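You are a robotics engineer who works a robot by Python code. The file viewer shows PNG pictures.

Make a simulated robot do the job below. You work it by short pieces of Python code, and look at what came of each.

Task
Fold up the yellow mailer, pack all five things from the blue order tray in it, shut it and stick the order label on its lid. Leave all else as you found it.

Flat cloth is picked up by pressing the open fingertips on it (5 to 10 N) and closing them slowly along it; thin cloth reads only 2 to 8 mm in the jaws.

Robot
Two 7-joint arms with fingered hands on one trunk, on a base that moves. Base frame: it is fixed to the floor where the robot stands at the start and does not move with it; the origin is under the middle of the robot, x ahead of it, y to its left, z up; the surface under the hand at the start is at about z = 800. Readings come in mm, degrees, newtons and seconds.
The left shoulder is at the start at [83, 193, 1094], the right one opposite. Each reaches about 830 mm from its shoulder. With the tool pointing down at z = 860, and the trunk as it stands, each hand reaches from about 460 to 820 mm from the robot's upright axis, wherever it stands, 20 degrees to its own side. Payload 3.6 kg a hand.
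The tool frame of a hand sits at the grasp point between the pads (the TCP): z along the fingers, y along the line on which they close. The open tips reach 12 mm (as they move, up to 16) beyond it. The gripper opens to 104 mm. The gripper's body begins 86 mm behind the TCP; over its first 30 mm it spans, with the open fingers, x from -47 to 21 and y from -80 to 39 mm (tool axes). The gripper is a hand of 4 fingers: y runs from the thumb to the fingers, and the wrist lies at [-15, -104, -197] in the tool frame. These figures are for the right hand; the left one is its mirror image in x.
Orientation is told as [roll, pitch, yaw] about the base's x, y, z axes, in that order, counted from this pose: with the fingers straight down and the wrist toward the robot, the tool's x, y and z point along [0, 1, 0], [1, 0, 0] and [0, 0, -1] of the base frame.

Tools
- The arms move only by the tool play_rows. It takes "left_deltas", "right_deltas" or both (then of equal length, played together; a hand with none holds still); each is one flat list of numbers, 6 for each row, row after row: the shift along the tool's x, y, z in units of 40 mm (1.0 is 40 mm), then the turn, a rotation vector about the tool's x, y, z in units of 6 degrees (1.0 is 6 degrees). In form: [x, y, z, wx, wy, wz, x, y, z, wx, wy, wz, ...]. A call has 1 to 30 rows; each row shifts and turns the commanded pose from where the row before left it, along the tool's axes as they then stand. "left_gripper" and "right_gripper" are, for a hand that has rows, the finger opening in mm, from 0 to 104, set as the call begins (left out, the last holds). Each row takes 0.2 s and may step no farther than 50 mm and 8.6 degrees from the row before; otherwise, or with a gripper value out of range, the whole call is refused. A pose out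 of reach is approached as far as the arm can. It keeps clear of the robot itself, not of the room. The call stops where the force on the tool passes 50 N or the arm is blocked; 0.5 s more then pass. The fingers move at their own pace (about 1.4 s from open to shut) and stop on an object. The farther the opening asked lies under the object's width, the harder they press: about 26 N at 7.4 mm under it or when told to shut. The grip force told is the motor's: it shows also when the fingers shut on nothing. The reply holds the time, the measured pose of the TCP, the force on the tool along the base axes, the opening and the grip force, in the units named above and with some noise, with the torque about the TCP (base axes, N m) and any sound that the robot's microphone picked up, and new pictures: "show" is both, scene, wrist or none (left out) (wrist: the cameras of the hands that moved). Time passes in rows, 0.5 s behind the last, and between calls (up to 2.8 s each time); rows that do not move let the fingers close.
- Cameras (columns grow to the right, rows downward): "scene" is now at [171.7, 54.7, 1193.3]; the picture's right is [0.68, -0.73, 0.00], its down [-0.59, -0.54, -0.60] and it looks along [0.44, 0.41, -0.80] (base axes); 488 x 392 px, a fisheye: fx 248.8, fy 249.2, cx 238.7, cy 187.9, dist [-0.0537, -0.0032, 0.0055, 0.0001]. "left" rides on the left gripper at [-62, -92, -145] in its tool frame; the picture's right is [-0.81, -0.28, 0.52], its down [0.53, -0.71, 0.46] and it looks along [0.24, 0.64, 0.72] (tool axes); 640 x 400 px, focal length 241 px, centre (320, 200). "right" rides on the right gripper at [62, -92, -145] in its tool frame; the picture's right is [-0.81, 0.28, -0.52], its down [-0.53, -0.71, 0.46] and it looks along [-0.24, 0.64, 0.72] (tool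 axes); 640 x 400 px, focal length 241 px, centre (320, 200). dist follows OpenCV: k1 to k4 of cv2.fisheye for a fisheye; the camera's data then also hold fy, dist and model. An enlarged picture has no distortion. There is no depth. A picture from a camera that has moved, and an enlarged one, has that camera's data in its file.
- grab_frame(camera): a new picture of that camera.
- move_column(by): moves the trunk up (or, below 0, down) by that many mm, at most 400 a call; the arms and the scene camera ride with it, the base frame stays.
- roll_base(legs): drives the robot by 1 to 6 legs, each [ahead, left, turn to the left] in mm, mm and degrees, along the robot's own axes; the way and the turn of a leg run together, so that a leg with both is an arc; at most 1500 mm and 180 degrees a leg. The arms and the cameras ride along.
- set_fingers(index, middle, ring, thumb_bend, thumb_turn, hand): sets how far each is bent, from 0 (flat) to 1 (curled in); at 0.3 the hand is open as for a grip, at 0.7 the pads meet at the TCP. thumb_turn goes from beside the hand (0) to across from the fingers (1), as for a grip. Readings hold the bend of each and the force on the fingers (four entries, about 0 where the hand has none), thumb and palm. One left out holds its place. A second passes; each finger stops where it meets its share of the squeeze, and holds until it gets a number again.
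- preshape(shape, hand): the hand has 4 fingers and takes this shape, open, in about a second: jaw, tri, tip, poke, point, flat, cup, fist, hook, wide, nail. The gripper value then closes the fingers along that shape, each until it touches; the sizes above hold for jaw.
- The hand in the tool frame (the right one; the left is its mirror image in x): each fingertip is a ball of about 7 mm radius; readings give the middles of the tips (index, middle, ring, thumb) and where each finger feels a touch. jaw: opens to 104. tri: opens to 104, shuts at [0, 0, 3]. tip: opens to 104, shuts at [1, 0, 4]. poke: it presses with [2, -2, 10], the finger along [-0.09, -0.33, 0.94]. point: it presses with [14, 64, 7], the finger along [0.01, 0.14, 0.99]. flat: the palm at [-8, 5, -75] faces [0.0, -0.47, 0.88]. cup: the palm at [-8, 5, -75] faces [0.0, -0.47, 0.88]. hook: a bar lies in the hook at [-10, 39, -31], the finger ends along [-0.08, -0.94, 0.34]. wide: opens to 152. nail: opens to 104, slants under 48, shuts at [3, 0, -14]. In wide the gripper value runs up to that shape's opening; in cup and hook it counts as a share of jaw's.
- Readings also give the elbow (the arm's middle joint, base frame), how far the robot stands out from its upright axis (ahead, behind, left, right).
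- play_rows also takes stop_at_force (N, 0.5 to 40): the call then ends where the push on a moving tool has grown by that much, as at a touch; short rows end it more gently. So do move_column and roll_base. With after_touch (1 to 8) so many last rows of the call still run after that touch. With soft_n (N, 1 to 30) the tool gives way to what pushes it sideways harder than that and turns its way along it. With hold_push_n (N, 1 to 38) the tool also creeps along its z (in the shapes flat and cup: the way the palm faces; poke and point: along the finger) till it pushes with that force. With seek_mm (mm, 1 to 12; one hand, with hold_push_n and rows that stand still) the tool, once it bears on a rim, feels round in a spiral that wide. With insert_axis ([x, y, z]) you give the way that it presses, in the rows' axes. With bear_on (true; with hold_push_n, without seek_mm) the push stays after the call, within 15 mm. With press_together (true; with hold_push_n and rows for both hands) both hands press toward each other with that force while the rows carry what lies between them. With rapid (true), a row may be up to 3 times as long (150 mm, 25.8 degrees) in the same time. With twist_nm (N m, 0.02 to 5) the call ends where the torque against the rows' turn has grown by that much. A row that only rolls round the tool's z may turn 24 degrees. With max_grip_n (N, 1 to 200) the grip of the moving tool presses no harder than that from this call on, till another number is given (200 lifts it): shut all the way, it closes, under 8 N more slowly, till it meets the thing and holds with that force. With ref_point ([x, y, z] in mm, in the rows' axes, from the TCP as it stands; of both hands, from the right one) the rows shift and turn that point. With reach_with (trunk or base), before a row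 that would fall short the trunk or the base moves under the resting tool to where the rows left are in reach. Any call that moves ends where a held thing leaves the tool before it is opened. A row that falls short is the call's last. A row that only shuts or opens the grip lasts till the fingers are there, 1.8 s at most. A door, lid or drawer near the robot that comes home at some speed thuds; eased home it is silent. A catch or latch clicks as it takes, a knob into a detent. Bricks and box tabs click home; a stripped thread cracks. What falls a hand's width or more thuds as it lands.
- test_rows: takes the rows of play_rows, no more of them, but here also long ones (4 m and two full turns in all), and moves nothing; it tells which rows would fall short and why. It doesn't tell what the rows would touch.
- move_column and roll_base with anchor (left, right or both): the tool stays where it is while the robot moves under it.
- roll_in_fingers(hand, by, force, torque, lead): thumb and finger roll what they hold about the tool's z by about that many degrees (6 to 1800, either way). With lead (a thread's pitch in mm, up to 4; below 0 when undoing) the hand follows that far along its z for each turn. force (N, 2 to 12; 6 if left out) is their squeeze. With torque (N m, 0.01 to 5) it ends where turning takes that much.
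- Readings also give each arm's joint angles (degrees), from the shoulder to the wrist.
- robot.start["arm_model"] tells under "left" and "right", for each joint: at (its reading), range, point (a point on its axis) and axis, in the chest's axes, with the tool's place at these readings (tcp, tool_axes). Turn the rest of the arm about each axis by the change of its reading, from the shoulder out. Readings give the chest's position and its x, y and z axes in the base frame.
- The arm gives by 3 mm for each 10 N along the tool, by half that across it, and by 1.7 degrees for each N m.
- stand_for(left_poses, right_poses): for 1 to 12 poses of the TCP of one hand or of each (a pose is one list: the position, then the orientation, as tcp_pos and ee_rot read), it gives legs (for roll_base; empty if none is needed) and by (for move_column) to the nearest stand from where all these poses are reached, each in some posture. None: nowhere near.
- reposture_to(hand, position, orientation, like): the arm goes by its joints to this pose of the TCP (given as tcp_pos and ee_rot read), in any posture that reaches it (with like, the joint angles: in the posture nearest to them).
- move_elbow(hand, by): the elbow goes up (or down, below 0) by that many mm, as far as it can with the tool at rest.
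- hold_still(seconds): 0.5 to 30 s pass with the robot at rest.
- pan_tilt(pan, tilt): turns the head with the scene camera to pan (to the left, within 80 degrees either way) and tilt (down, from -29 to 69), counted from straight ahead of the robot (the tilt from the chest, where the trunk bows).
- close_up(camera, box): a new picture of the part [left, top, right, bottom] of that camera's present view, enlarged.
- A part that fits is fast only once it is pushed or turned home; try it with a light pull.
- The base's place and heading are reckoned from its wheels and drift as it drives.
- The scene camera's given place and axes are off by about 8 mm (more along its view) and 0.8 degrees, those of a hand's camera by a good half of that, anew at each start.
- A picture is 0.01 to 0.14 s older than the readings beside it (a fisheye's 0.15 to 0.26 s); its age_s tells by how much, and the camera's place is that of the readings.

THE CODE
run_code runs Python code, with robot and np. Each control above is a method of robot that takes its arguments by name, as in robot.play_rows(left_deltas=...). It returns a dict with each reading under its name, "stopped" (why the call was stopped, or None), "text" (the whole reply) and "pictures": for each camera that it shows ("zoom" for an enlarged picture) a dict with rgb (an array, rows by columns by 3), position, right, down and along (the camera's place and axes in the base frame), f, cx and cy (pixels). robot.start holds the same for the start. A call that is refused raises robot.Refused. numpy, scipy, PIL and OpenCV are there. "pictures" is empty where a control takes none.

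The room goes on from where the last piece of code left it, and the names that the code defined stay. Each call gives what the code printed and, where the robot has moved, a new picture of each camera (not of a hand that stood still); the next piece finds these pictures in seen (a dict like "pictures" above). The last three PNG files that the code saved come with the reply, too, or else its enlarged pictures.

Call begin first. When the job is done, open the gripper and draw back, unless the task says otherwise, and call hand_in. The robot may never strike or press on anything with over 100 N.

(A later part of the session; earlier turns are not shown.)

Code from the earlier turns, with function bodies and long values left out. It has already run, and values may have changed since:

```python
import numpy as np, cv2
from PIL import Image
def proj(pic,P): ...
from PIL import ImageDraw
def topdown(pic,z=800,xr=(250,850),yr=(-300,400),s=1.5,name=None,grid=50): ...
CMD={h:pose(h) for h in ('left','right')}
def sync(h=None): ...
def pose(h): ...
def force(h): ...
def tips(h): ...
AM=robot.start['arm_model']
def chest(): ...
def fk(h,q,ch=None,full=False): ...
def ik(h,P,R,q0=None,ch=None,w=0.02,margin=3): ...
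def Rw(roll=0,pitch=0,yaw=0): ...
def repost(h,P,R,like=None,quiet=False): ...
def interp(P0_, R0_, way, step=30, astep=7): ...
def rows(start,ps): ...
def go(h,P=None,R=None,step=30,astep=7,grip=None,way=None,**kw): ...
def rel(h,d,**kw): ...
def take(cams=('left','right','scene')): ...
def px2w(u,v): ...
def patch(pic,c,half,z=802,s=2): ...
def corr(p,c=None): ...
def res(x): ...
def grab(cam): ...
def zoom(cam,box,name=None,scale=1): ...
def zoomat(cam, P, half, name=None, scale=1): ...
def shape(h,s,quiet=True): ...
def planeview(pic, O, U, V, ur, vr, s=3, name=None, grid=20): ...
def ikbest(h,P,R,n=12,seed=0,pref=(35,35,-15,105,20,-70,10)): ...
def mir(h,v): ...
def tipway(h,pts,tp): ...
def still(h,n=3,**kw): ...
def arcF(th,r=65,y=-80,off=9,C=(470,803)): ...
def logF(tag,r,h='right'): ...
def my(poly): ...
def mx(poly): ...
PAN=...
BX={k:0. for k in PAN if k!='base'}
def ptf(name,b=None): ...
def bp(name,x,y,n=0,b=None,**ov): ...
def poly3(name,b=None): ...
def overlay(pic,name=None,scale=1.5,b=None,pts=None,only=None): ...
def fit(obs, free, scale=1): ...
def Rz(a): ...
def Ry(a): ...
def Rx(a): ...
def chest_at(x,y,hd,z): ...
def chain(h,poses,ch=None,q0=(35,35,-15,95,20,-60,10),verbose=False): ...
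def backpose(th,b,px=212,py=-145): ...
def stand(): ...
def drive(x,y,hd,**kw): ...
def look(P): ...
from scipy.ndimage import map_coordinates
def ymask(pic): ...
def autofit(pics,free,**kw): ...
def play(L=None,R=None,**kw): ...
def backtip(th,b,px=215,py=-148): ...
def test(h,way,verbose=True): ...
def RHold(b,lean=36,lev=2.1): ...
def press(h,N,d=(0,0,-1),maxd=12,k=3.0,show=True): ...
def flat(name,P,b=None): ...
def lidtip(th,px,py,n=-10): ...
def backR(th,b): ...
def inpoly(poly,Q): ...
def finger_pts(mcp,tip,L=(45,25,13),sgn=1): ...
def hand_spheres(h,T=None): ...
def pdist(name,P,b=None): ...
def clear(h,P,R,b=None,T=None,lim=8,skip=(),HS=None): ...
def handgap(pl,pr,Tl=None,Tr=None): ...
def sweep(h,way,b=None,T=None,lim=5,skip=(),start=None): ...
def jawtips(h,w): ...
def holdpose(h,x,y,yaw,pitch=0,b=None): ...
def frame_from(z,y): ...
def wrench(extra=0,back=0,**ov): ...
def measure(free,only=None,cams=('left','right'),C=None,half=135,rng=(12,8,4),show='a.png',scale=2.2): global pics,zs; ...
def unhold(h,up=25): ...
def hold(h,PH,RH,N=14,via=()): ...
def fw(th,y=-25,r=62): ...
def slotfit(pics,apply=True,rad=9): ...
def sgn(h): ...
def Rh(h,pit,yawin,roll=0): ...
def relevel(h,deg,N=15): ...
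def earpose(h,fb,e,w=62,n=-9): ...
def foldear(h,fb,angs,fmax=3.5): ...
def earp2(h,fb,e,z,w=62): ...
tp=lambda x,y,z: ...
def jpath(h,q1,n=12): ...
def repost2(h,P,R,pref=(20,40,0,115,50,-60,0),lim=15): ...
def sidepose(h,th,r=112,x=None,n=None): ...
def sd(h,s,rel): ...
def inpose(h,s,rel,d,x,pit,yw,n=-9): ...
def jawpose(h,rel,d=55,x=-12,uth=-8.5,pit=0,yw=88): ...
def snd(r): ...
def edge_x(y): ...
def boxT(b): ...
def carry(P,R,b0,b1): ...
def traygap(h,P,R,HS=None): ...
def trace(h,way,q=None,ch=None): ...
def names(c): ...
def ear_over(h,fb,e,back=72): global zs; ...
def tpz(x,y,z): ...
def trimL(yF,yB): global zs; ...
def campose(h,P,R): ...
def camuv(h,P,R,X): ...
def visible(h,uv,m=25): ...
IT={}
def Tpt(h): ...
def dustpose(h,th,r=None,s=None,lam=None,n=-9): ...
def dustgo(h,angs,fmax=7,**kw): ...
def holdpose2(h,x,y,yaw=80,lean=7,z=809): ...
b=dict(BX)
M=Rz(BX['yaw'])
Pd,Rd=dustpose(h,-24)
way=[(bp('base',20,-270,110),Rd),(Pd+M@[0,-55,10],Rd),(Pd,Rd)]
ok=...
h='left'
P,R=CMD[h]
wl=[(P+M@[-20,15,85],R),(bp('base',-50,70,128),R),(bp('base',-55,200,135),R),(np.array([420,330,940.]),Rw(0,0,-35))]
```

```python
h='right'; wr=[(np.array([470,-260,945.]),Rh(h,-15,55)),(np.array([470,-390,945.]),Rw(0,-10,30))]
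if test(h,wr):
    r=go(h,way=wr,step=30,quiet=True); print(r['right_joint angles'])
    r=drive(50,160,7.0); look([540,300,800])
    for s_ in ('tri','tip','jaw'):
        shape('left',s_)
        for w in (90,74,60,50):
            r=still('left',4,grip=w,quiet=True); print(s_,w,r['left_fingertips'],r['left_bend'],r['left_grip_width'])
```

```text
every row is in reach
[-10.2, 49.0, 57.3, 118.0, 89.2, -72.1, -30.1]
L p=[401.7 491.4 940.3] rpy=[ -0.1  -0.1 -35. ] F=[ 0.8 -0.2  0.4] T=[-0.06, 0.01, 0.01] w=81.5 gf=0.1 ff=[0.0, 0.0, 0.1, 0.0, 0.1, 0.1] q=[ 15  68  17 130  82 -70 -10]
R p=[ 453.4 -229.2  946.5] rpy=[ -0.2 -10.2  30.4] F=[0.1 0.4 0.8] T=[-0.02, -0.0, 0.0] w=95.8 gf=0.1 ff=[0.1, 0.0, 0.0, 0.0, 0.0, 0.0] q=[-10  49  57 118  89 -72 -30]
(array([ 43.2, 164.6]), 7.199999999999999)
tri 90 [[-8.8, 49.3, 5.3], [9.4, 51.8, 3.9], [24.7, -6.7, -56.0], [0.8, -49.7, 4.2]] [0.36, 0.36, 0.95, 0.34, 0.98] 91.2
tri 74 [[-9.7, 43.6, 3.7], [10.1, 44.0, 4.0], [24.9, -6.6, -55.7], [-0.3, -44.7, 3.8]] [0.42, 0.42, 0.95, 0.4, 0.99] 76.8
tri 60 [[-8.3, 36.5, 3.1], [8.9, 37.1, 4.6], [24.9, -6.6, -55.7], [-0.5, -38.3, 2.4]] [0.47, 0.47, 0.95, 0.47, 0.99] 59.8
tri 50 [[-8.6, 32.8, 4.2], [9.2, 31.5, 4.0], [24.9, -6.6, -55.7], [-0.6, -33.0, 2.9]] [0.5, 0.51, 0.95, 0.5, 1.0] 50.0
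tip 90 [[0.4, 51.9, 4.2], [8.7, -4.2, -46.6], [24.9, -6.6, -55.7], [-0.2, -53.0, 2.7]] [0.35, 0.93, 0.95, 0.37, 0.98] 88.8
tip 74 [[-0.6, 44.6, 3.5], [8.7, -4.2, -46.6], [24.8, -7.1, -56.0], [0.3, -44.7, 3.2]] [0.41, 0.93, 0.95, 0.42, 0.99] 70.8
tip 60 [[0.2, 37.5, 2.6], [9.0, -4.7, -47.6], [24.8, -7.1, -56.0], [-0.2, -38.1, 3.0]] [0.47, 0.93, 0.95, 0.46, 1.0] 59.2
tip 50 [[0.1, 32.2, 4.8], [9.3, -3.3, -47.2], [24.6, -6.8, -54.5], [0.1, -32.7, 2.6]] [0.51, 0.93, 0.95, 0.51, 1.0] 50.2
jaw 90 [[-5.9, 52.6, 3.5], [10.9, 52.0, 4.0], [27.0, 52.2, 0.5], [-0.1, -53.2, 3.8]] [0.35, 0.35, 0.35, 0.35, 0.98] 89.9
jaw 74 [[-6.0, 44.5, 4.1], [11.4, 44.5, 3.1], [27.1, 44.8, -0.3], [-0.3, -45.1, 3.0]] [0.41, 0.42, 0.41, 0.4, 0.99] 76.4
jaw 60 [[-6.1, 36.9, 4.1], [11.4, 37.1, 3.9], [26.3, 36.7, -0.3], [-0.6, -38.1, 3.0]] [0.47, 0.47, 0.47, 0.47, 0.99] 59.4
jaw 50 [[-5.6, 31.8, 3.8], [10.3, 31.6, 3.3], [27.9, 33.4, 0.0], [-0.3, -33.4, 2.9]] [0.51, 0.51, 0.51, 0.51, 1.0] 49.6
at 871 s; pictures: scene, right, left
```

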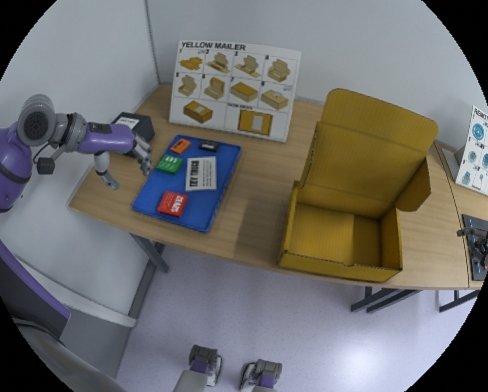

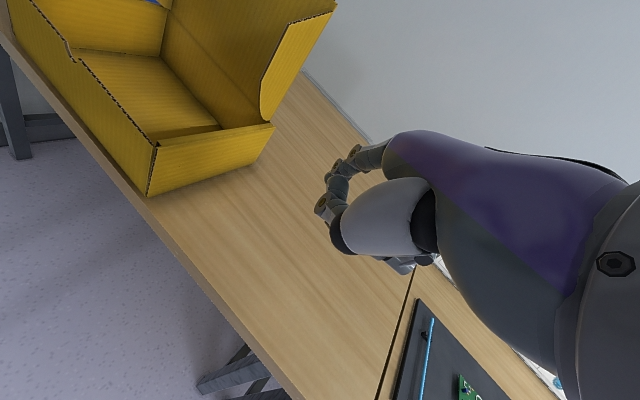

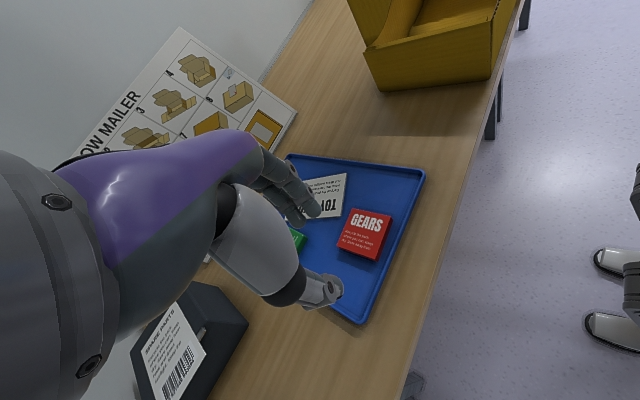

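```python
shape('left','tri')
ZT=dict(gears=815.2,book=806.5,green=817,orange=811,black=813)
for n in IT: IT[n]['c'][2]=ZT[n]
def corners(n,it=None):
    it=it or IT[n]; return np.array([it['c']+Rz(it['yaw'])@[sx*it['lx']/2,sy*it['ly']/2,0] for sx,sy in ((1,1),(1,-1),(-1,-1),(-1,1))])
def itemview(pic,n,name=None,half=70,s=4):
    c=IT[n]['c']; xr=(int(c[0]-half),int(c[0]+half)); yr=(int(c[1]-half),int(c[1]+half))
    im=topdown(pic,z=c[2],xr=xr,yr=yr,s=s,grid=0); A=np.asarray(im).astype(float)
    # match the rectangle's edges
    g=cv2.GaussianBlur(A.astype(np.float32),(0,0),1.2)
    def score(dx,dy,da):
        it=dict(IT[n]); it['c']=c+[dx,dy,0]; it['yaw']=IT[n]['yaw']+da; C=corners(n,it); sc=0
        for a,b in zip(C,np.roll(C,-1,0)):
            t=np.linspace(.12,.88,14)[:,None]; Q=a+(b-a)*t; nn=(a+b)/2-it['c']; nn/=np.linalg.norm(nn)
            def samp(Q): return np.array([map_coordinates(g[...,k],[(xr[1]-Q[:,0])*s,(yr[1]-Q[:,1])*s],order=1) for k in range(3)])
            sc+=np.sqrt(np.linalg.norm(samp(Q+nn*.9)-samp(Q-nn*.9),axis=0)).mean()
        return sc
    best=max(((score(dx,dy,0),dx,dy,0) for dx in range(-12,13,1) for dy in range(-12,13,1)))
    best=max(((score(best[1]+dx,best[2]+dy,da),best[1]+dx,best[2]+dy,da) for dx in (-.5,0,.5) for dy in (-.5,0,.5) for da in (-2,-1,0,1,2)))
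    it=dict(IT[n]); it['c']=c+[best[1],best[2],0]; it['yaw']+=best[3]
    d=ImageDraw.Draw(im); C=corners(n,it); d.polygon([((yr[1]-p[1])*s,(xr[1]-p[0])*s) for p in C],outline=(255,255,0))
    if name: im.save(name)
    return best[1:],im
w=[(np.array([470,470,940.]),Rw(0,0,-20)),(np.array([580,520,945.]),Rw(0,0,-30))]
if test('left',w):
    r=go('left',way=w,step=30,quiet=True,grip=84); print(r['left_joint angles'])
    measure(['cx','cy','yaw'],half=110,show=None,rng=(10,5,3))
    TS=zoomat('scene',np.array([560,450,810.]),60); pl=grab('left'); XX=np.array([IT[n]['c'] for n in IT]); uv=proj(pl,XX)
    u0,v0=uv.min(0)-55; u1,v1=uv.max(0)+55; TL=zoom('left',[max(u0,0),max(v0,0),min(u1,640),min(v1,400)])
    ims=[]
    for p in (TS,TL):
        row=[]
        for n in IT:
            d,im=itemview(p,n,half=65,s=2.4); print(p['cam'],n,d); row.append(np.asarray(im))
        ims.append(np.hstack(row))
    Image.fromarray(np.vstack(ims)).save('a.png')
```

```text
every row is in reach
[71.2, 49.2, -24.9, 91.0, 70.7, -78.7, -17.8]
{'cx': 492.0, 'cy': 63.7, 'yaw': 6.9} n 247 med 1.12
scene gears (-1.5, 9, 0)
scene book (0.5, 2, 0)
scene green (-0.5, 1.5, -1)
scene orange (0, 2, -2)
scene black (3, 1, 2)
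left gears (0, 2.5, 1)
left book (0, 2.5, 0)
left green (-0.5, 3.5, -1)
left orange (0.5, 3, -1)
left black (3, 4, 1)
at 874 s; pictures: scene, left, a.png
```

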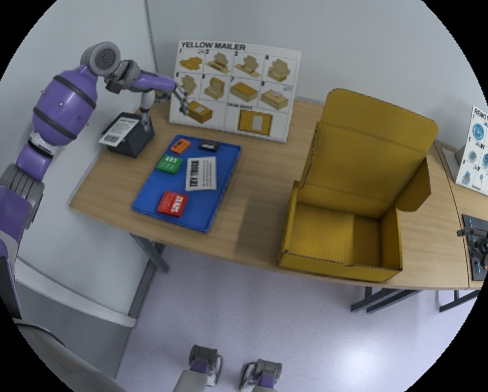

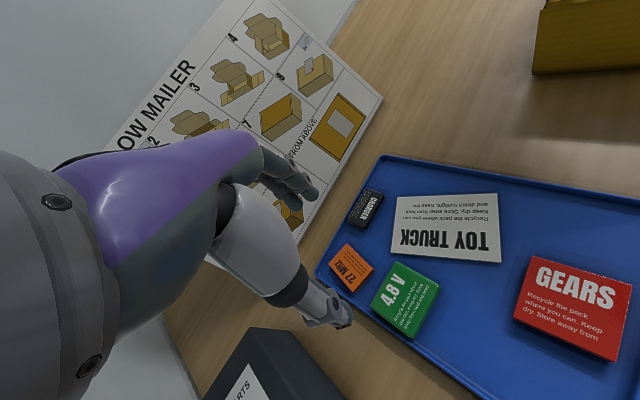

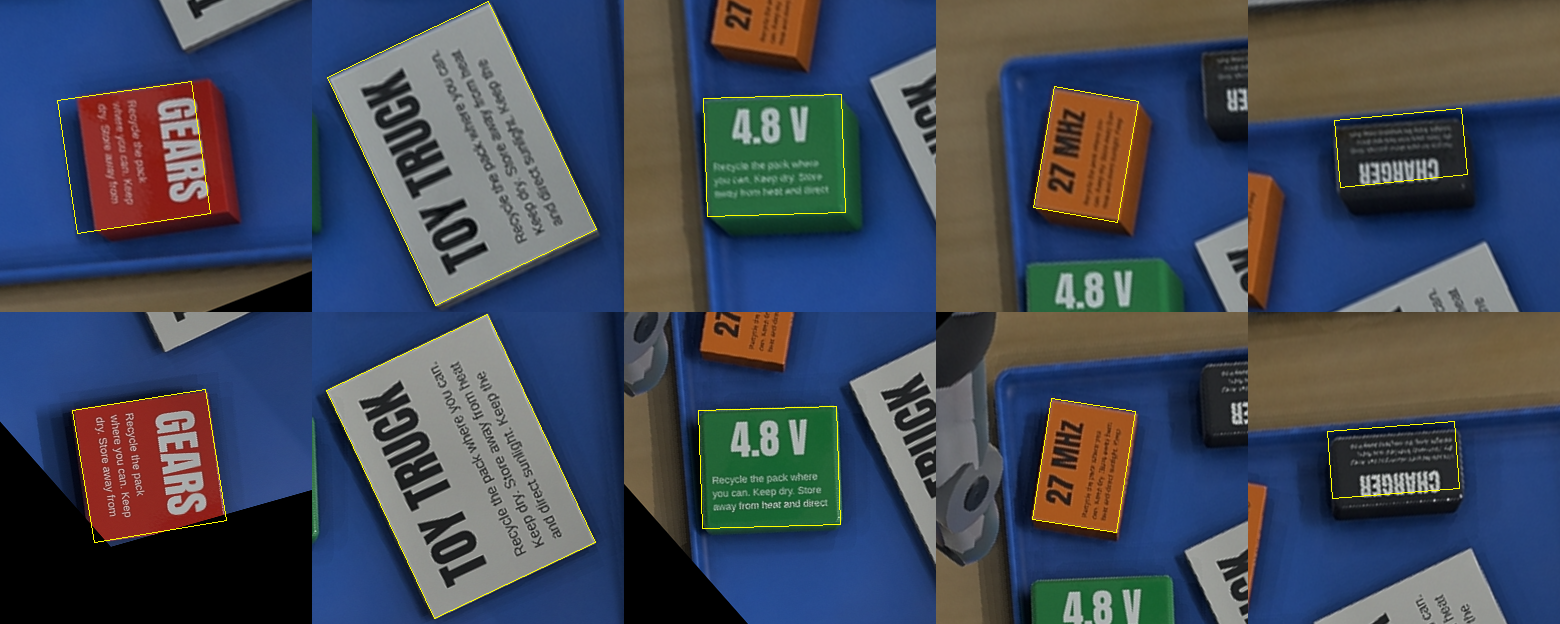

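```python
for n in IT: IT[n]['c'][:2]+=[0,2.7]
h='left'
def pickpose(n,axis,lean=0,dz=0):
    it=IT[n]; yaw=it['yaw']-(90 if axis=='y' else 0); R=Ry(-lean)@Rw(0,0,yaw)
    return np.array([it['c'][0],it['c'][1],810.+dz])-R@np.array([0,0,3.8]),R
def descend(h,P,R,w,above=45,F=3):
    way=[(P+[0,0,above+40],R),(P+[0,0,above],R)]
    if not test(h,way+[(P,R)],False): return None
    r=go(h,way=way,step=25,grip=w,quiet=True); r=go(h,P+[0,0,14],R,step=10,quiet=True); 
    return r
Pp,Rp=pickpose('book','y')
r=descend(h,Pp,Rp,86); print(r['left_joint angles'],tips(h)[[0,1,3]])
zs=zoomat('scene',IT['book']['c'],28,'a.png',1.6); zl=zoomat('left',IT['book']['c'],110,'b.png',1.5)
```

```text
[65.4, 39.0, -32.3, 83.3, 78.4, -77.3, -52.5] [[570.9 377.9 822.5]
 [587.7 385.  821.5]
 [535.8 473.5 823.3]]
at 877 s; pictures: scene, left, a.png, b.png
```

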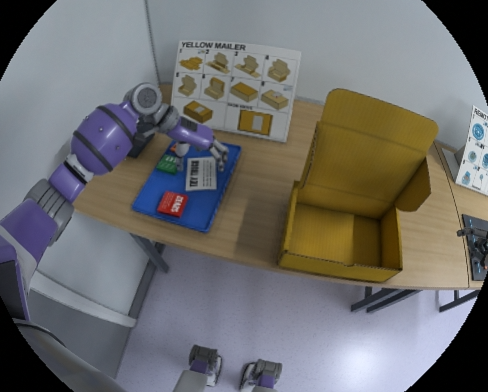

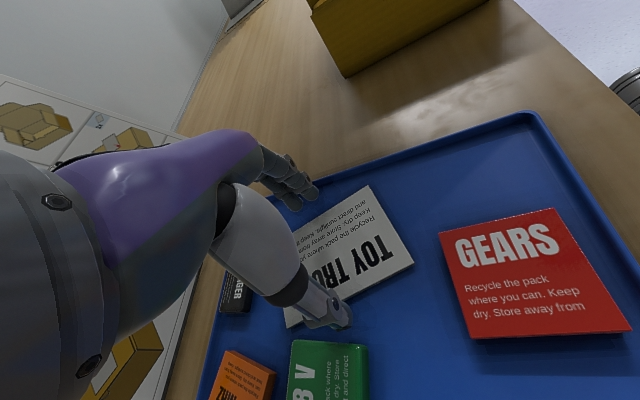

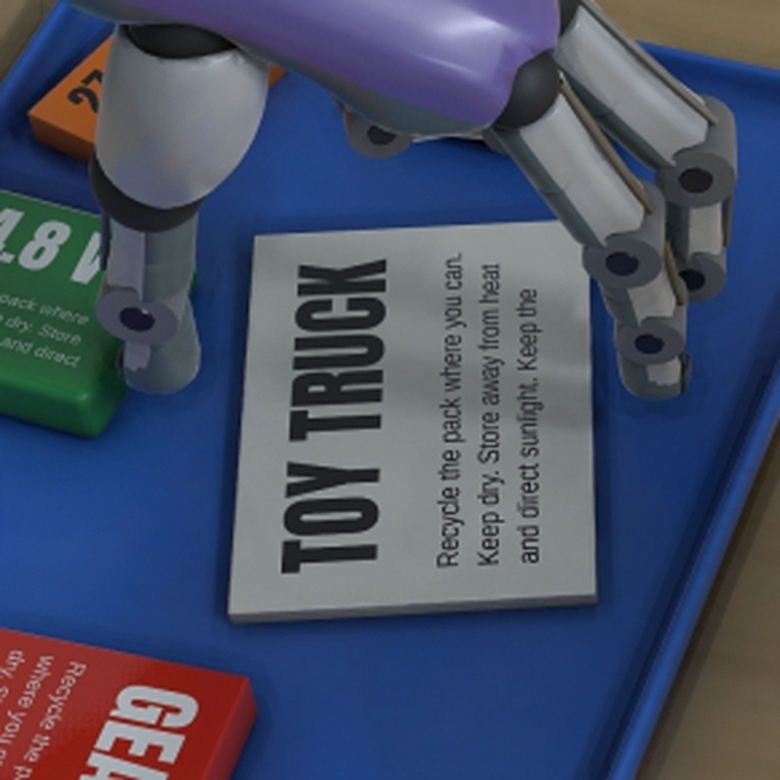

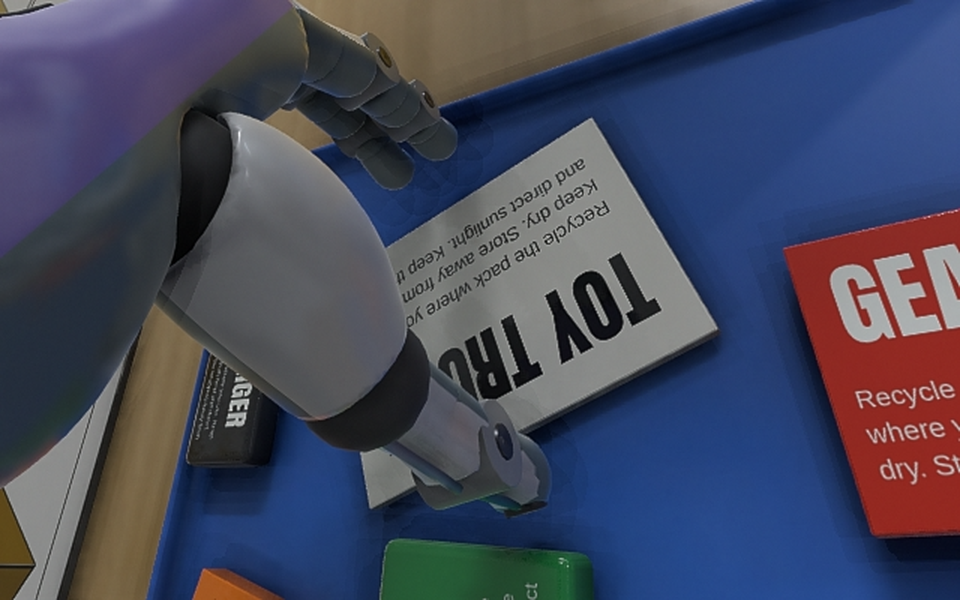

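```python
def touchdown(h,P,R,F=2.5,extra=6):
    r=go(h,P-[0,0,extra],R,step=2.5,stop_at_force=F,low=True,quiet=True); logF('touch',r,h); print('   ',np.round(tips(h)[[0,1,3]],1).tolist()); return r
Rp2=Rp@Rx(-0.7)
touchdown(h,Pp,Rp2)
r=still(h,3,hold_push_n=3,low=True,quiet=True); logF('press',r,h); print('   ',np.round(tips(h)[[0,1,3]],1).tolist())
r=still(h,8,grip=0,max_grip_n=9,hold_push_n=3,low=True,quiet=True); logF('shut',r,h); print('   ',np.round(tips(h)[[0,1,3]],1).tolist(),r['left_grip_width'],r['left_grasp_force'])
```

```text
touch [571.8 377.9 811.1] [0.0, 0.7, 0.0, 0.1, 0.2, 0.0] [None, [12.5, 51.2, 12.0], None, None] [-0.3 -0.7  0.8] [0.0, 0.0, 0.0, 0.0, 0.1, 0.1] stopped in row 7 (left hand): the force on the tool changed by as much as was asked; the commanded pose now lies on the row's line, as far along as the tool got
    [[571.8, 377.9, 811.1], [588.5, 385.0, 810.2], [536.7, 473.5, 811.0]]
press [572.1 377.8 811.6] [0.0, 4.3, 0.0, 0.0, 0.1, 0.0] [None, [11.1, 51.1, 11.9], None, None] [-0.6  0.9  4.5] [0.1, 0.0, 0.0, 0.0, 0.1, 0.0] 
    [[572.1, 377.8, 811.6], [588.9, 384.9, 810.6], [537.0, 473.4, 811.0]]
shut [566.5 390.4 811.8] [1.6, 2.1, 0.0, 0.0, 3.7, 0.0] [[-8.1, 34.9, 10.1], [9.4, 35.3, 8.9], None, [-0.2, -38.5, 8.1]] [-0.5 -0.6  5.9] [0.1, 0.1, 0.1, 0.0, 0.0, 0.0] 
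    [[566.5, 390.4, 811.8], [582.9, 397.1, 811.9], [540.7, 464.6, 811.9]] 63.2 5.1
at 881 s; pictures: scene, left
```

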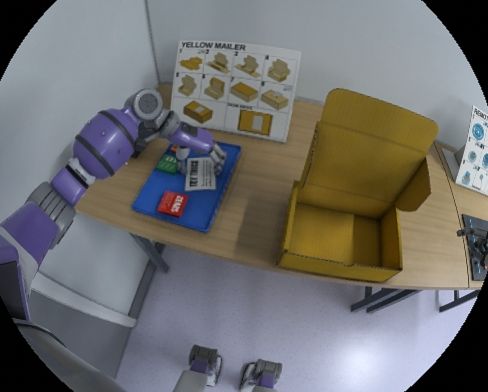

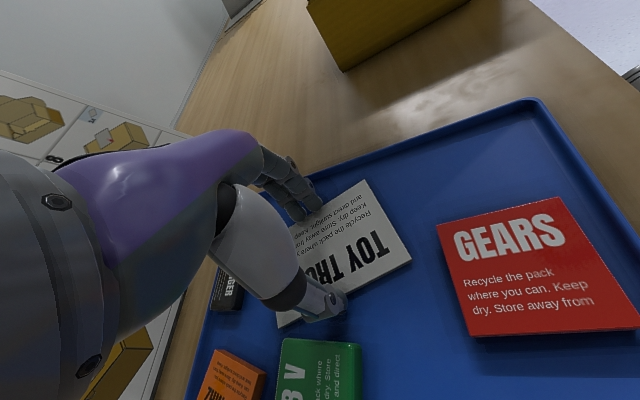

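```python
P,R=CMD[h]
r=go(h,pose(h)[0]+[0,0,3],R,step=1,low=True,quiet=True); logF('up3',r,h); print('   ',np.round(tips(h)[[0,1,3]],1).tolist(),r['left_grip_width'],r['left_grasp_force'])
r=go(h,CMD[h][0]+[0,0,9],R,step=3,low=True,quiet=True); logF('up12',r,h); print('   ',np.round(tips(h)[[0,1,3]],1).tolist(),r['left_grip_width'],r['left_grasp_force'],snd(r))
zl=zoomat('left',IT['book']['c'],110,'b.png',1.5)
```

```text
up3 [564.8 394.6 814.5] [2.8, 5.0, 0.0, 0.0, 7.6, 0.1] [[-11.9, 33.8, 10.5], [5.1, 34.1, 12.4], None, [4.1, -39.0, 11.1]] [ 0.5 -0.1  1.5] [0.0, 0.0, 0.0, 0.1, 0.0, 0.1] 
    [[564.8, 394.6, 814.5], [580.8, 399.5, 814.0], [542.3, 461.4, 814.2]] 54.9 9.1
up12 [563.4 393.9 822.4] [2.7, 4.6, 0.0, 0.1, 7.7, 0.0] [[-12.2, 34.5, 11.2], [3.6, 33.9, 12.3], None, [3.9, -39.0, 11.1]] [-0.3 -0.9  0.1] [0.1, 0.1, 0.1, 0.0, 0.0, 0.1] 
    [[563.4, 393.9, 822.4], [580.2, 399.5, 822.4], [541.5, 461.3, 823.0]] 55.1 9.1 []
at 883 s; pictures: scene, left, b.png
```

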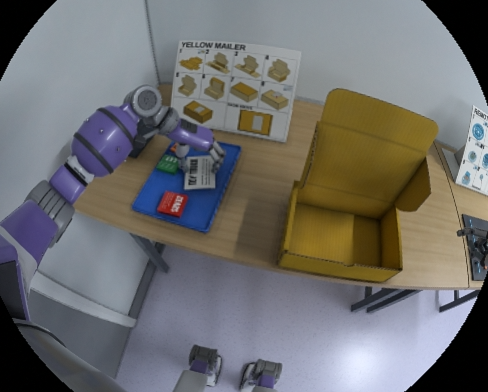

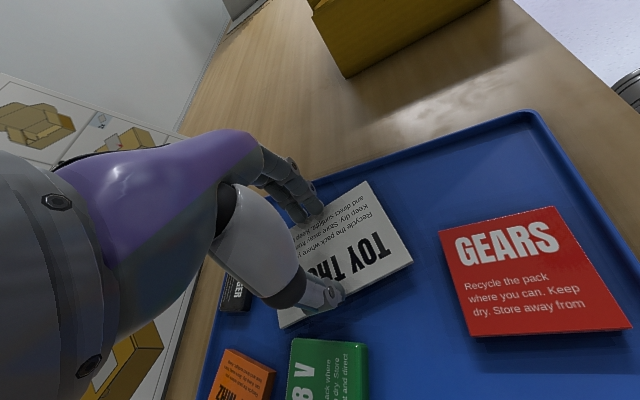

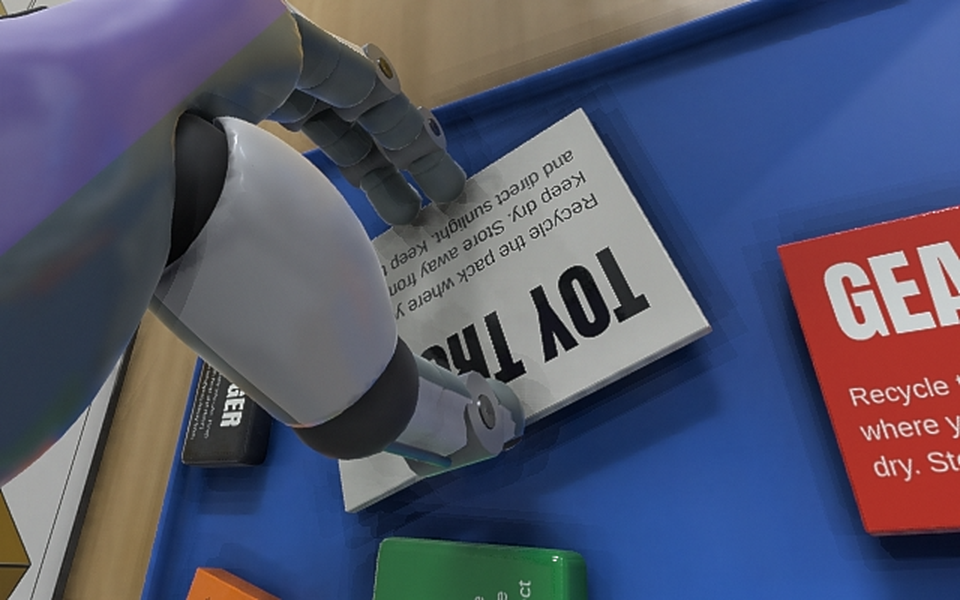

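```python
for i in range(3):
    r=still(h,12,quiet=True,low=True); print(r['left_touch'],r['left_grip_width'],r['left_finger forces'],r.get('left_mean force'))
def placepose(x,y,yaw=0,lean=0,z=809.):
    R=Rz(BX['yaw'])@Ry(-lean)@Rw(0,0,yaw); P=bp('base',x,y); P[2]=z; return P-R@np.array([0,0,3.8]),R
def carryway(P,R,Pd,Rd,ztop=925):
    return [(np.array([P[0],P[1],850.]),R),(np.array([min(P[0],520),P[1]-20,ztop-20]),R),(np.r_[bp('base',-45,205)[:2],ztop],Rz(BX['yaw'])@Rw(0,0,-25)),(np.r_[bp('base',-40,60)[:2],ztop],Rd),(np.r_[Pd[:2],ztop-12],Rd),(Pd+[0,0,25],Rd)]
Pd,Rd=placepose(3,-42,yaw=0,z=813)
way=carryway(*CMD[h],Pd,Rd); print(sweep(h,way,lim=8),test(h,way+[(Pd,Rd)])); trace(h,way+[(Pd,Rd)])
T86=np.array([[-8.8,50,5],[9.4,50,4],[24.7,-6.7,-56],[0.8,-50,4]]); print(clear(h,Pd,Rd,T=T86,lim=15,skip=('base',)))
```

```text
[[-11.8, 34.2, 11.2], [3.3, 34.2, 11.8], None, [3.8, -39.3, 10.5]] 55.1 [2.6, 4.5, 0.0, 0.0, 7.6, 0.1] [0.08, -0.12, -0.24]
[[-11.8, 33.6, 11.3], [4.0, 33.7, 11.6], None, [4.2, -38.8, 11.9]] 55.1 [2.6, 4.5, 0.0, 0.0, 7.5, 0.0] [-0.23, -0.1, 0.06]
[[-12.3, 34.4, 10.8], [4.1, 34.3, 11.7], None, [3.4, -39.5, 10.8]] 55.1 [2.6, 4.5, 0.0, 0.1, 7.6, 0.0] [-0.14, -0.09, -0.36]
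   ! [433. 196. 925.] dL/idx1 6, dL/idx2 6
   ! [435. 185. 925.] dL/idx1 4, dL/idx2 4
   ! [436. 174. 925.] dL/mid1 5, dL/mid2 5, dL/idx1 8, dL/idx2 8
   ! [438. 163. 925.] dL/mid1 4, dL/mid2 4
every row is in reach
False True
[559. 427. 850.] [ 67.  40. -31.  85.  79. -79. -51.] 0.0 0.0
[520. 407. 905.] [ 65.  45. -29. 101.  82. -83. -38.] 0.0 0.0
[423. 262. 925.] [  55.   23.  -37.  141.   27. -110.   33.] 4.8 1.6
[445. 118. 925.] [  99.    5.  -87.  120.   37. -112.  102.] 0.0 0.0
[500.  22. 913.] [ 100.  -11.  -87.   92.   36. -102.   95.] 0.0 0.0
[500.  22. 842.] [ 94. -11. -94.  87.  30. -95.  98.] 0.0 0.0
[500.  22. 817.] [ 92. -11. -97.  85.  28. -92.  98.] 0.0 0.0
table/idx3 4, table/mid3 5, table/th3 5
at 891 s; pictures: scene
```

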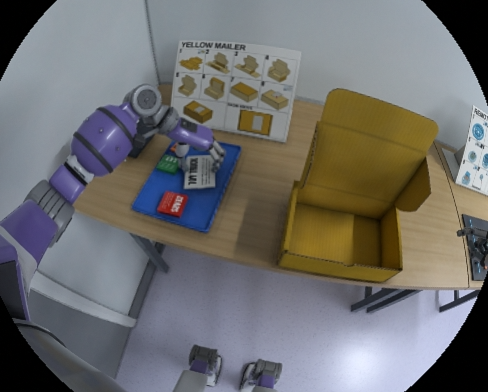

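```python
def mingap(h,P,R,b=None,HS=None,skip=('base',)):
    A,tags=HS or hand_spheres(h,None); W=np.array(P)+A[:,:3]@R.T; best=(99,'')
    for k in PAN:
        if k in skip: continue
        d=pdist(k,W,b)-A[:,3]; i=d.argmin()
        if d[i]<best[0]: best=(round(float(d[i])),k+'/'+tags[i])
    return best
def jmargin(h,q):
    rg=np.array(AM[h]['range']); return round(float(np.minimum(q-rg[:,0],rg[:,1]-q).min()))
HS=hand_spheres(h,T86); q0=np.array([65,25,-45,120,50,-88,0.])
for y in (-40,0,45):
  for yw in (-70,-55,-40,-25):
    for ln in (0,10):
        P_,R_=placepose(2,y,yaw=yw,lean=ln,z=815); q,e,er=ik(h,P_,R_,q0=q0); Pu=P_+Rz(BX['yaw'])@[-12,0,100]; q2,e2,_=ik(h,Pu,R_,q0=q)
        print(y,yw,ln,mingap(h,P_,R_,HS=HS),mingap(h,Pu,R_,HS=HS),np.round(q),round(e),jmargin(h,q),jmargin(h,q2))
for yw in (-80,-65,-50):
  for ln in (0,10):
    for x in (-45,-65):
      out=[]
      for y in (220,150,100,50):
        R_=Rz(BX['yaw'])@Ry(-ln)@Rw(0,0,yw); P_=bp('base',x,y,112); q,e,er=ik(h,P_,R_,q0=q0); out.append((mingap(h,P_,R_)[0],jmargin(h,q),round(e)))
      print('pass',yw,ln,x,out)
```

```text
-40 -70 0 (3, 'dL/wrist') (25, 'dR/idx2') [ 67.  -2. -60.  89.  37. -72.  -4.] 0 21 18
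-40 -70 10 (18, 'iR/idx2') (28, 'dR/idx2') [ 64.  -0. -63.  95.  26. -69.  -2.] 0 23 20
-40 -55 0 (23, 'iR/idx2') (26, 'dR/idx2') [ 64.  -3. -60.  92.  24. -75.  12.] 0 20 16
-40 -55 10 (23, 'iR/idx2') (26, 'dR/idx2') [ 60.  -2. -64.  98.  12. -72.  14.] 0 21 17
-40 -40 0 (27, 'B/mid3') (31, 'dR/idx2') [ 61.  -6. -62.  94.  11. -80.  28.] 0 17 13
-40 -40 10 (27, 'F/th1') (31, 'dR/idx2') [ 57.  -4. -65.  98.  -1. -77.  29.] 0 19 14
-40 -25 0 (22, 'B/mid3') (35, 'lid/mid3') [ 60.  -9. -64.  93.   1. -86.  42.] 0 14 9
-40 -25 10 (22, 'F/th1') (30, 'F/th3') [ 57.  -7. -68.  96. -11. -83.  44.] 0 16 11
0 -70 0 (-22, 'dL/wrist') (40, 'dL/flange') [ 65.   4. -58.  95.  39. -74.  -6.] 0 27 25
0 -70 10 (11, 'dL/wrist') (50, 'dL/flange') [ 63.   6. -61. 102.  28. -70.  -4.] 0 29 26
0 -55 0 (5, 'dL/wrist') (40, 'lid/palm') [ 62.   3. -58.  99.  26. -77.  11.] 0 26 22
0 -55 10 (34, 'F/th1') (45, 'F/th3') [ 58.   5. -61. 105.  14. -73.  11.] 0 28 23
0 -40 0 (27, 'B/mid3') (39, 'lid/mid3') [ 59.   1. -59. 101.  13. -82.  26.] 0 24 16
0 -40 10 (27, 'F/th1') (36, 'F/th3') [ 55.   2. -63. 105.   1. -78.  26.] 0 25 19
0 -25 0 (22, 'B/mid3') (35, 'lid/mid3') [ 58.  -3. -61. 101.   2. -88.  40.] 0 20 10
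0 -25 10 (22, 'F/th1') (30, 'F/th3') [ 54.  -1. -65. 104. -10. -84.  41.] 0 22 14
45 -70 0 (-16, 'dL/flange') (14, 'dL/flange') [ 63.  11. -55. 102.  42. -75.  -8.] 0 34 26
45 -70 10 (6, 'dL/flange') (27, 'dL/palm') [ 60.  13. -58. 108.  32. -71.  -6.] 0 36 26
45 -55 0 (-1, 'dL/flange') (19, 'dL/palm') [ 60.  10. -55. 106.  29. -77.   9.] 0 33 21
45 -55 10 (19, 'dL/palm') (30, 'dL/palm') [ 56.  12. -58. 111.  17. -73.   9.] 0 33 23
45 -40 0 (13, 'dL/palm') (22, 'dL/palm') [ 57.   7. -56. 108.  16. -82.  23.] 0 30 15
45 -40 10 (27, 'F/th1') (32, 'dL/palm') [ 52.   9. -59. 112.   4. -78.  23.] 0 32 18
45 -25 0 (22, 'B/mid3') (24, 'dL/palm') [ 55.   4. -58. 108.   4. -89.  37.] 0 26 8
45 -25 10 (22, 'F/th1') (30, 'F/th3') [ 51.   5. -61. 112.  -8. -83.  37.] 0 28 13
pass -80 0 -45 [(57, 16, 0), (18, 19, 0), (12, 23, 0), (28, 26, 0)]
pass -80 0 -65 [(57, 12, 0), (21, 15, 0), (24, 19, 0), (24, 25, 0)]
pass -80 10 -45 [(57, 9, 0), (20, 12, 0), (23, 16, 0), (34, 22, 0)]
pass -80 10 -65 [(57, 5, 0), (20, 8, 0), (23, 12, 0), (23, 18, 0)]
pass -65 0 -45 [(58, 11, 0), (21, 14, 0), (11, 18, 0), (28, 23, 0)]
pass -65 0 -65 [(58, 6, 0), (21, 10, 0), (23, 14, 0), (22, 20, 0)]
pass -65 10 -45 [(59, 4, 0), (22, 7, 0), (20, 12, 0), (27, 18, 0)]
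pass -65 10 -65 [(59, 3, 6), (22, 4, 0), (20, 8, 0), (19, 15, 0)]
pass -50 0 -45 [(61, 6, 0), (18, 10, 0), (7, 14, 0), (25, 17, 0)]
pass -50 0 -65 [(61, 3, 3), (21, 6, 0), (22, 11, 0), (23, 15, 0)]
pass -50 10 -45 [(63, 3, 8), (23, 4, 0), (18, 9, 0), (21, 16, 0)]
pass -50 10 -65 [(63, 3, 17), (23, 3, 7), (18, 6, 0), (19, 13, 0)]
at 891 s; pictures: none, as the robot has not moved
```

```python
def carryway(P,R,Pd,Rd,zt=112):
    Rp_=Rz(BX['yaw'])@Rw(0,0,-68); fd=flat('base',Pd)
    w=[(np.array([P[0],P[1],max(P[2],852.)]),R),(np.array([min(P[0],510),min(P[1],430)-20,900.]),Rp_),(bp('base',-45,230,zt),Rp_),(bp('base',-58,150,zt),Rp_),(bp('base',-55,90,zt),Rp_)]
    return w+[(bp('base',fd[0]-8,fd[1],zt),Rd),(bp('base',fd[0]-2,fd[1],70),Rd),(Pd+[0,0,14],Rd)]
Pd,Rd=placepose(5,-35,yaw=-55,z=813.5)
way=carryway(*CMD[h],Pd,Rd); ok=sweep(h,way,lim=8,skip=('base',)) and test(h,way+[(Pd,Rd)])
if ok:
    r=go(h,way=way[:1],step=7,quiet=True); print(r['left_grip_width'],r['stopped'])
    r=go(h,way=way[1:6],step=12,astep=3,quiet=True); print(r['left_grip_width'],r['stopped'],r['left_joint angles'])
    if not r['stopped']:
        r=go(h,way=way[6:],step=9,astep=3,quiet=True); print(r['left_grip_width'],r['stopped'],r['left_joint angles'],r['left_finger forces'])
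    zs=zoomat('scene',bp('base',0,0,30),60); overlay(zs,'a.png',1.8)
```

```text
every row is in reach
55.1 None
55.1 None [76.0, -2.7, -60.5, 101.1, 33.2, -86.9, 21.2]
55.1 None [72.3, 1.2, -68.1, 93.9, 30.7, -72.6, 20.9] [2.4, 4.4, 0.1, 0.0, 7.1, 0.0]
at 904 s; pictures: scene, left, a.png
```

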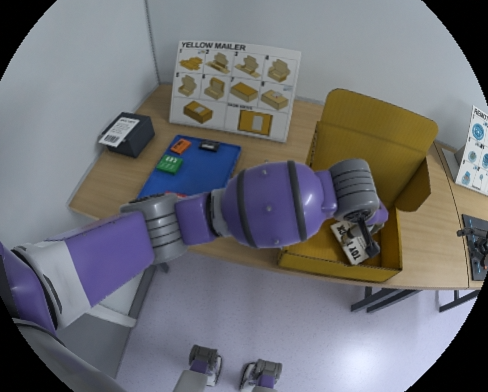

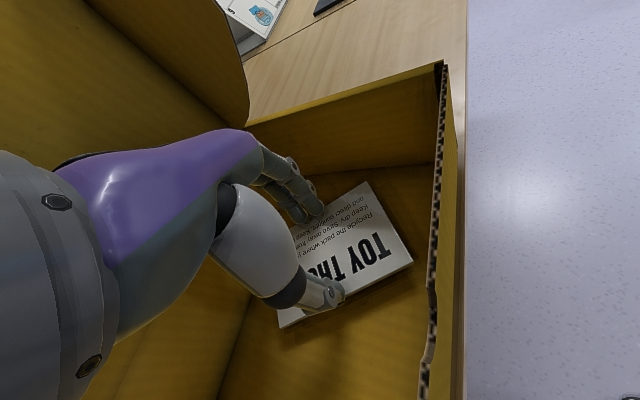

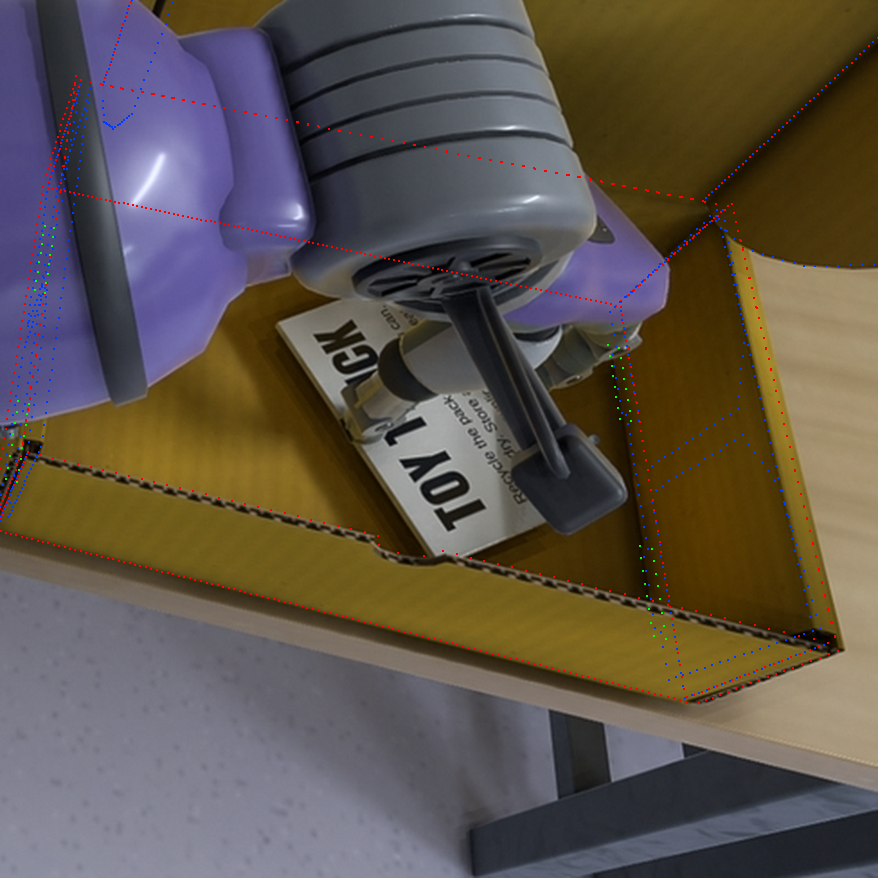

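```python
def setdown(h,Pd,Rd,wopen,extra=8):
    r=go(h,Pd-[0,0,extra],Rd,step=2.5,stop_at_force=1.5,low=True,quiet=True); logF('down',r,h)
    r=still(h,4,grip=wopen,low=True,quiet=True); print('  open',r['left_grip_width'],r['left_finger forces'],snd(r)); sync(h)
def backway(Pd,Rd,zt=112):
    Rp_=Rz(BX['yaw'])@Rw(0,0,-68); fd=flat('base',Pd)
    return [(bp('base',fd[0]-2,fd[1],60),Rd),(bp('base',fd[0]-10,fd[1],zt),Rd),(bp('base',-55,90,zt),Rp_),(bp('base',-58,150,zt),Rp_),(bp('base',-45,230,zt),Rp_),(np.array([480,400,905.]),Rp_)]
setdown(h,Pd,Rd,84)
way=backway(Pd,Rd)
if sweep(h,way,lim=5,skip=('base',)) and test(h,way):
    r=go(h,way=way[:1],step=12,quiet=True); r=go(h,way=way[1:],step=25,quiet=True); print(r['left_joint angles'])
    Pp,Rp=pickpose('gears','y'); r=descend(h,Pp,Rp,70); print(r['left_joint angles'])
    zl=zoomat('left',IT['gears']['c'],110,'b.png',1.2); zs=zoomat('scene',bp('base',0,0,30),60); overlay(zs,'a.png',1.6)
```

```text
down [516.6   0.5 814.4] [2.4, 4.5, 0.0, 0.0, 7.2, 0.0] [[-12.5, 34.2, 11.7], [4.4, 33.5, 10.9], None, [5.2, -40.2, 11.1]] [0.2 0.6 0.4] [0.1, 0.0, 0.0, 0.0, 0.0, 0.0] stopped in row 7 (left hand): the force on the tool changed by as much as was asked; the commanded pose now lies on the row's line, as far along as the tool got
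  open 84.1 [0.0, 0.1, 0.1, 0.0, 0.0, 0.1] []
every row is in reach
[64.6, 56.1, -36.1, 112.4, 84.8, -72.3, -28.6]
[56.9, 58.2, -37.3, 100.8, 95.7, -74.2, -65.3]
at 916 s; pictures: scene, left, b.png, a.png
```

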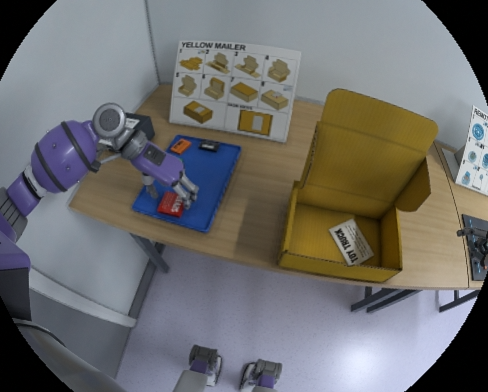

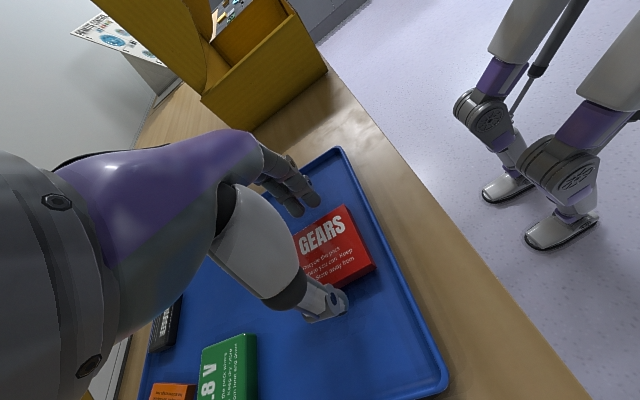

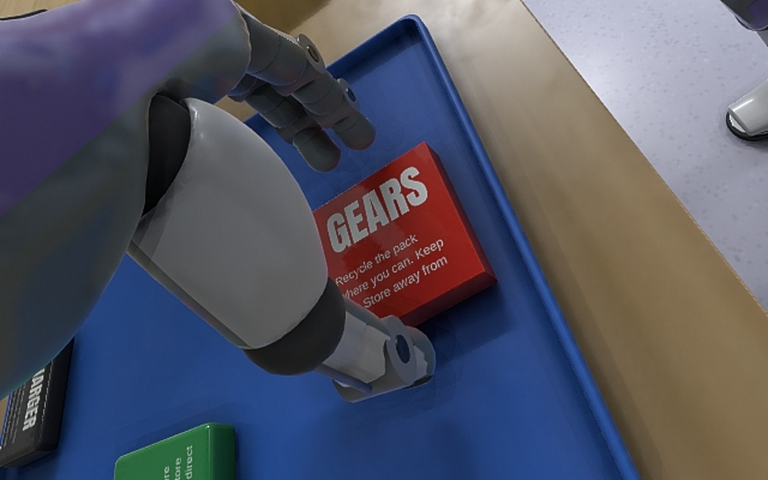

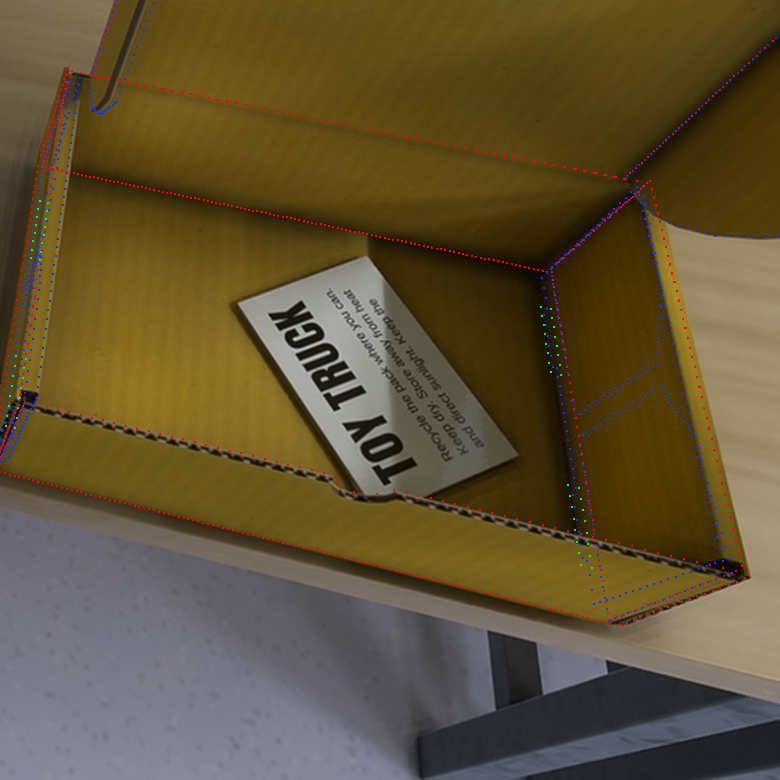

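```python
def grip_item(h,Pp,Rp,N=12,lift=0.8):
    touchdown(h,Pp,Rp@Rx(-0.5),F=2)
    P,R=pose(h)[0],CMD[h][1]; r=go(h,P+[0,0,lift],R,step=1,low=True,quiet=True)
    r=still(h,9,grip=0,max_grip_n=N,low=True,quiet=True); logF('shut',r,h); print('   width',r['left_grip_width'],np.round(tips(h)[[0,1,3]],1).tolist())
    r=go(h,CMD[h][0]+[0,0,14],R,step=4,low=True,quiet=True); logF('lift',r,h); print('   width',r['left_grip_width'],snd(r)); return r
def deliver(h,Pd,Rd,wopen):
    way=carryway(*CMD[h],Pd,Rd); ok=sweep(h,way+[(Pd,Rd)],lim=5,skip=('base',)) 
    Tw=np.array([[-8.8,7+wopen/2,4],[9.4,7+wopen/2,4],[24.7,-6.7,-56],[0.8,-7-wopen/2,4]]); print('open gap',mingap(h,Pd,Rd,HS=hand_spheres(h,Tw)))
    if not test(h,way+[(Pd,Rd)],False) or min(mingap(h,*w_)[0] for w_ in interp(*CMD[h],way+[(Pd,Rd)],10,5))<5: print('NOT MOVED'); return False
    r=go(h,way=way[:1],step=10,quiet=True); w0=r['left_grip_width']
    r=go(h,way=way[1:6],step=16,astep=4,quiet=True); print(r['left_grip_width'],r['stopped'],r['left_joint angles'])
    if r['stopped'] or abs(r['left_grip_width']-w0)>4: return False
    r=go(h,way=way[6:],step=10,astep=3,quiet=True); print(r['left_grip_width'],r['stopped'],r['left_finger forces'])
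    if r['stopped']: return False
    setdown(h,Pd,Rd,wopen); way=backway(Pd,Rd)
    if not test(h,way,False): return False
    r=go(h,way=way[:1],step=12,quiet=True); r=go(h,way=way[1:],step=25,quiet=True); return True
r=grip_item(h,Pp,Rp)
```

```text
touch [445.2 402.1 812.7] [0.0, 0.7, 0.0, 0.0, 0.0, 0.0] [None, [13.2, 42.8, 11.4], None, None] [-0.1  0.3  1. ] [0.0, 0.0, 0.1, 0.0, 0.0, 0.0] stopped in row 7 (left hand): the force on the tool changed by as much as was asked; the commanded pose now lies on the row's line, as far along as the tool got
    [[445.2, 402.1, 812.7], [462.7, 404.4, 811.7], [442.2, 487.5, 813.0]]
  (resync left by 2.8 mm 0.1 deg)
shut [444.5 414.  812.4] [6.2, 5.6, 0.0, 0.1, 11.7, 0.0] [[-8.0, 26.6, 4.1], [8.7, 27.3, 4.1], None, [0.5, -28.3, 3.3]] [-0.   0.2  0.2] [0.0, 0.0, 0.0, 0.1, 0.0, 0.1] 
   width 50.4 [[444.5, 414.0, 812.4], [460.9, 416.9, 812.2], [443.2, 480.4, 813.1]]
lift [444.1 412.4 826.2] [6.1, 5.7, 0.0, 0.0, 11.7, 0.1] [[-8.3, 27.2, 4.5], [8.4, 26.3, 3.9], None, [0.2, -28.0, 3.1]] [ 0.  -0.9 -0.4] [0.1, 0.0, 0.0, 0.0, 0.0, 0.0] 
   width 50.4 []
at 922 s; pictures: scene, left
```

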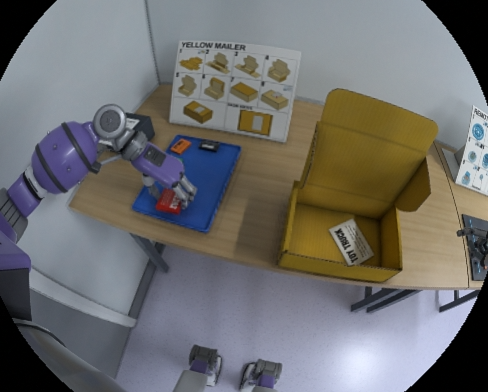

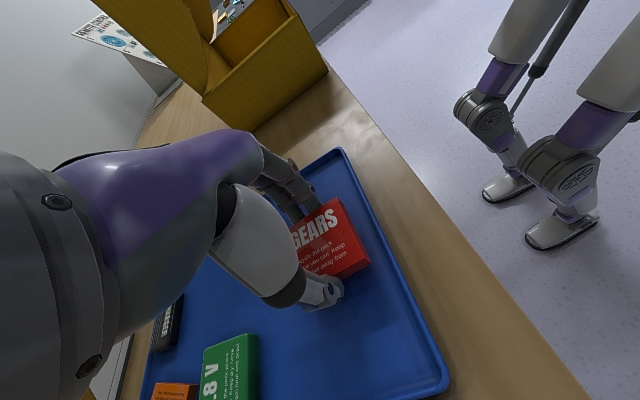

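```python
Pd,Rd=placepose(5+0.819*20,-35+0.574*20,yaw=-55,z=816.5)
ok=deliver(h,Pd,Rd,66)
if ok:
    Pp,Rp=pickpose('green','x'); print(trace(h,[(Pp+[0,0,85],Rp),(Pp,Rp)]))
    r=descend(h,Pp,Rp,56); print(r['left_joint angles'],tips(h)[[0,1,3]])
    zl=zoomat('left',IT['green']['c'],110,'b.png',1.2); zs=zoomat('scene',bp('base',0,0,30),60); overlay(zs,'a.png',1.6); z3=zoomat('scene',IT['green']['c'],26,'c.png',1.5)
```

```text
! [516.  43. 834.] dL/wrist 5
   ! [516.  43. 827.] dL/wrist 3
   ! [516.  43. 820.] dL/wrist 1
open gap (1, 'dL/wrist')
NOT MOVED
at 922 s; pictures: scene
```

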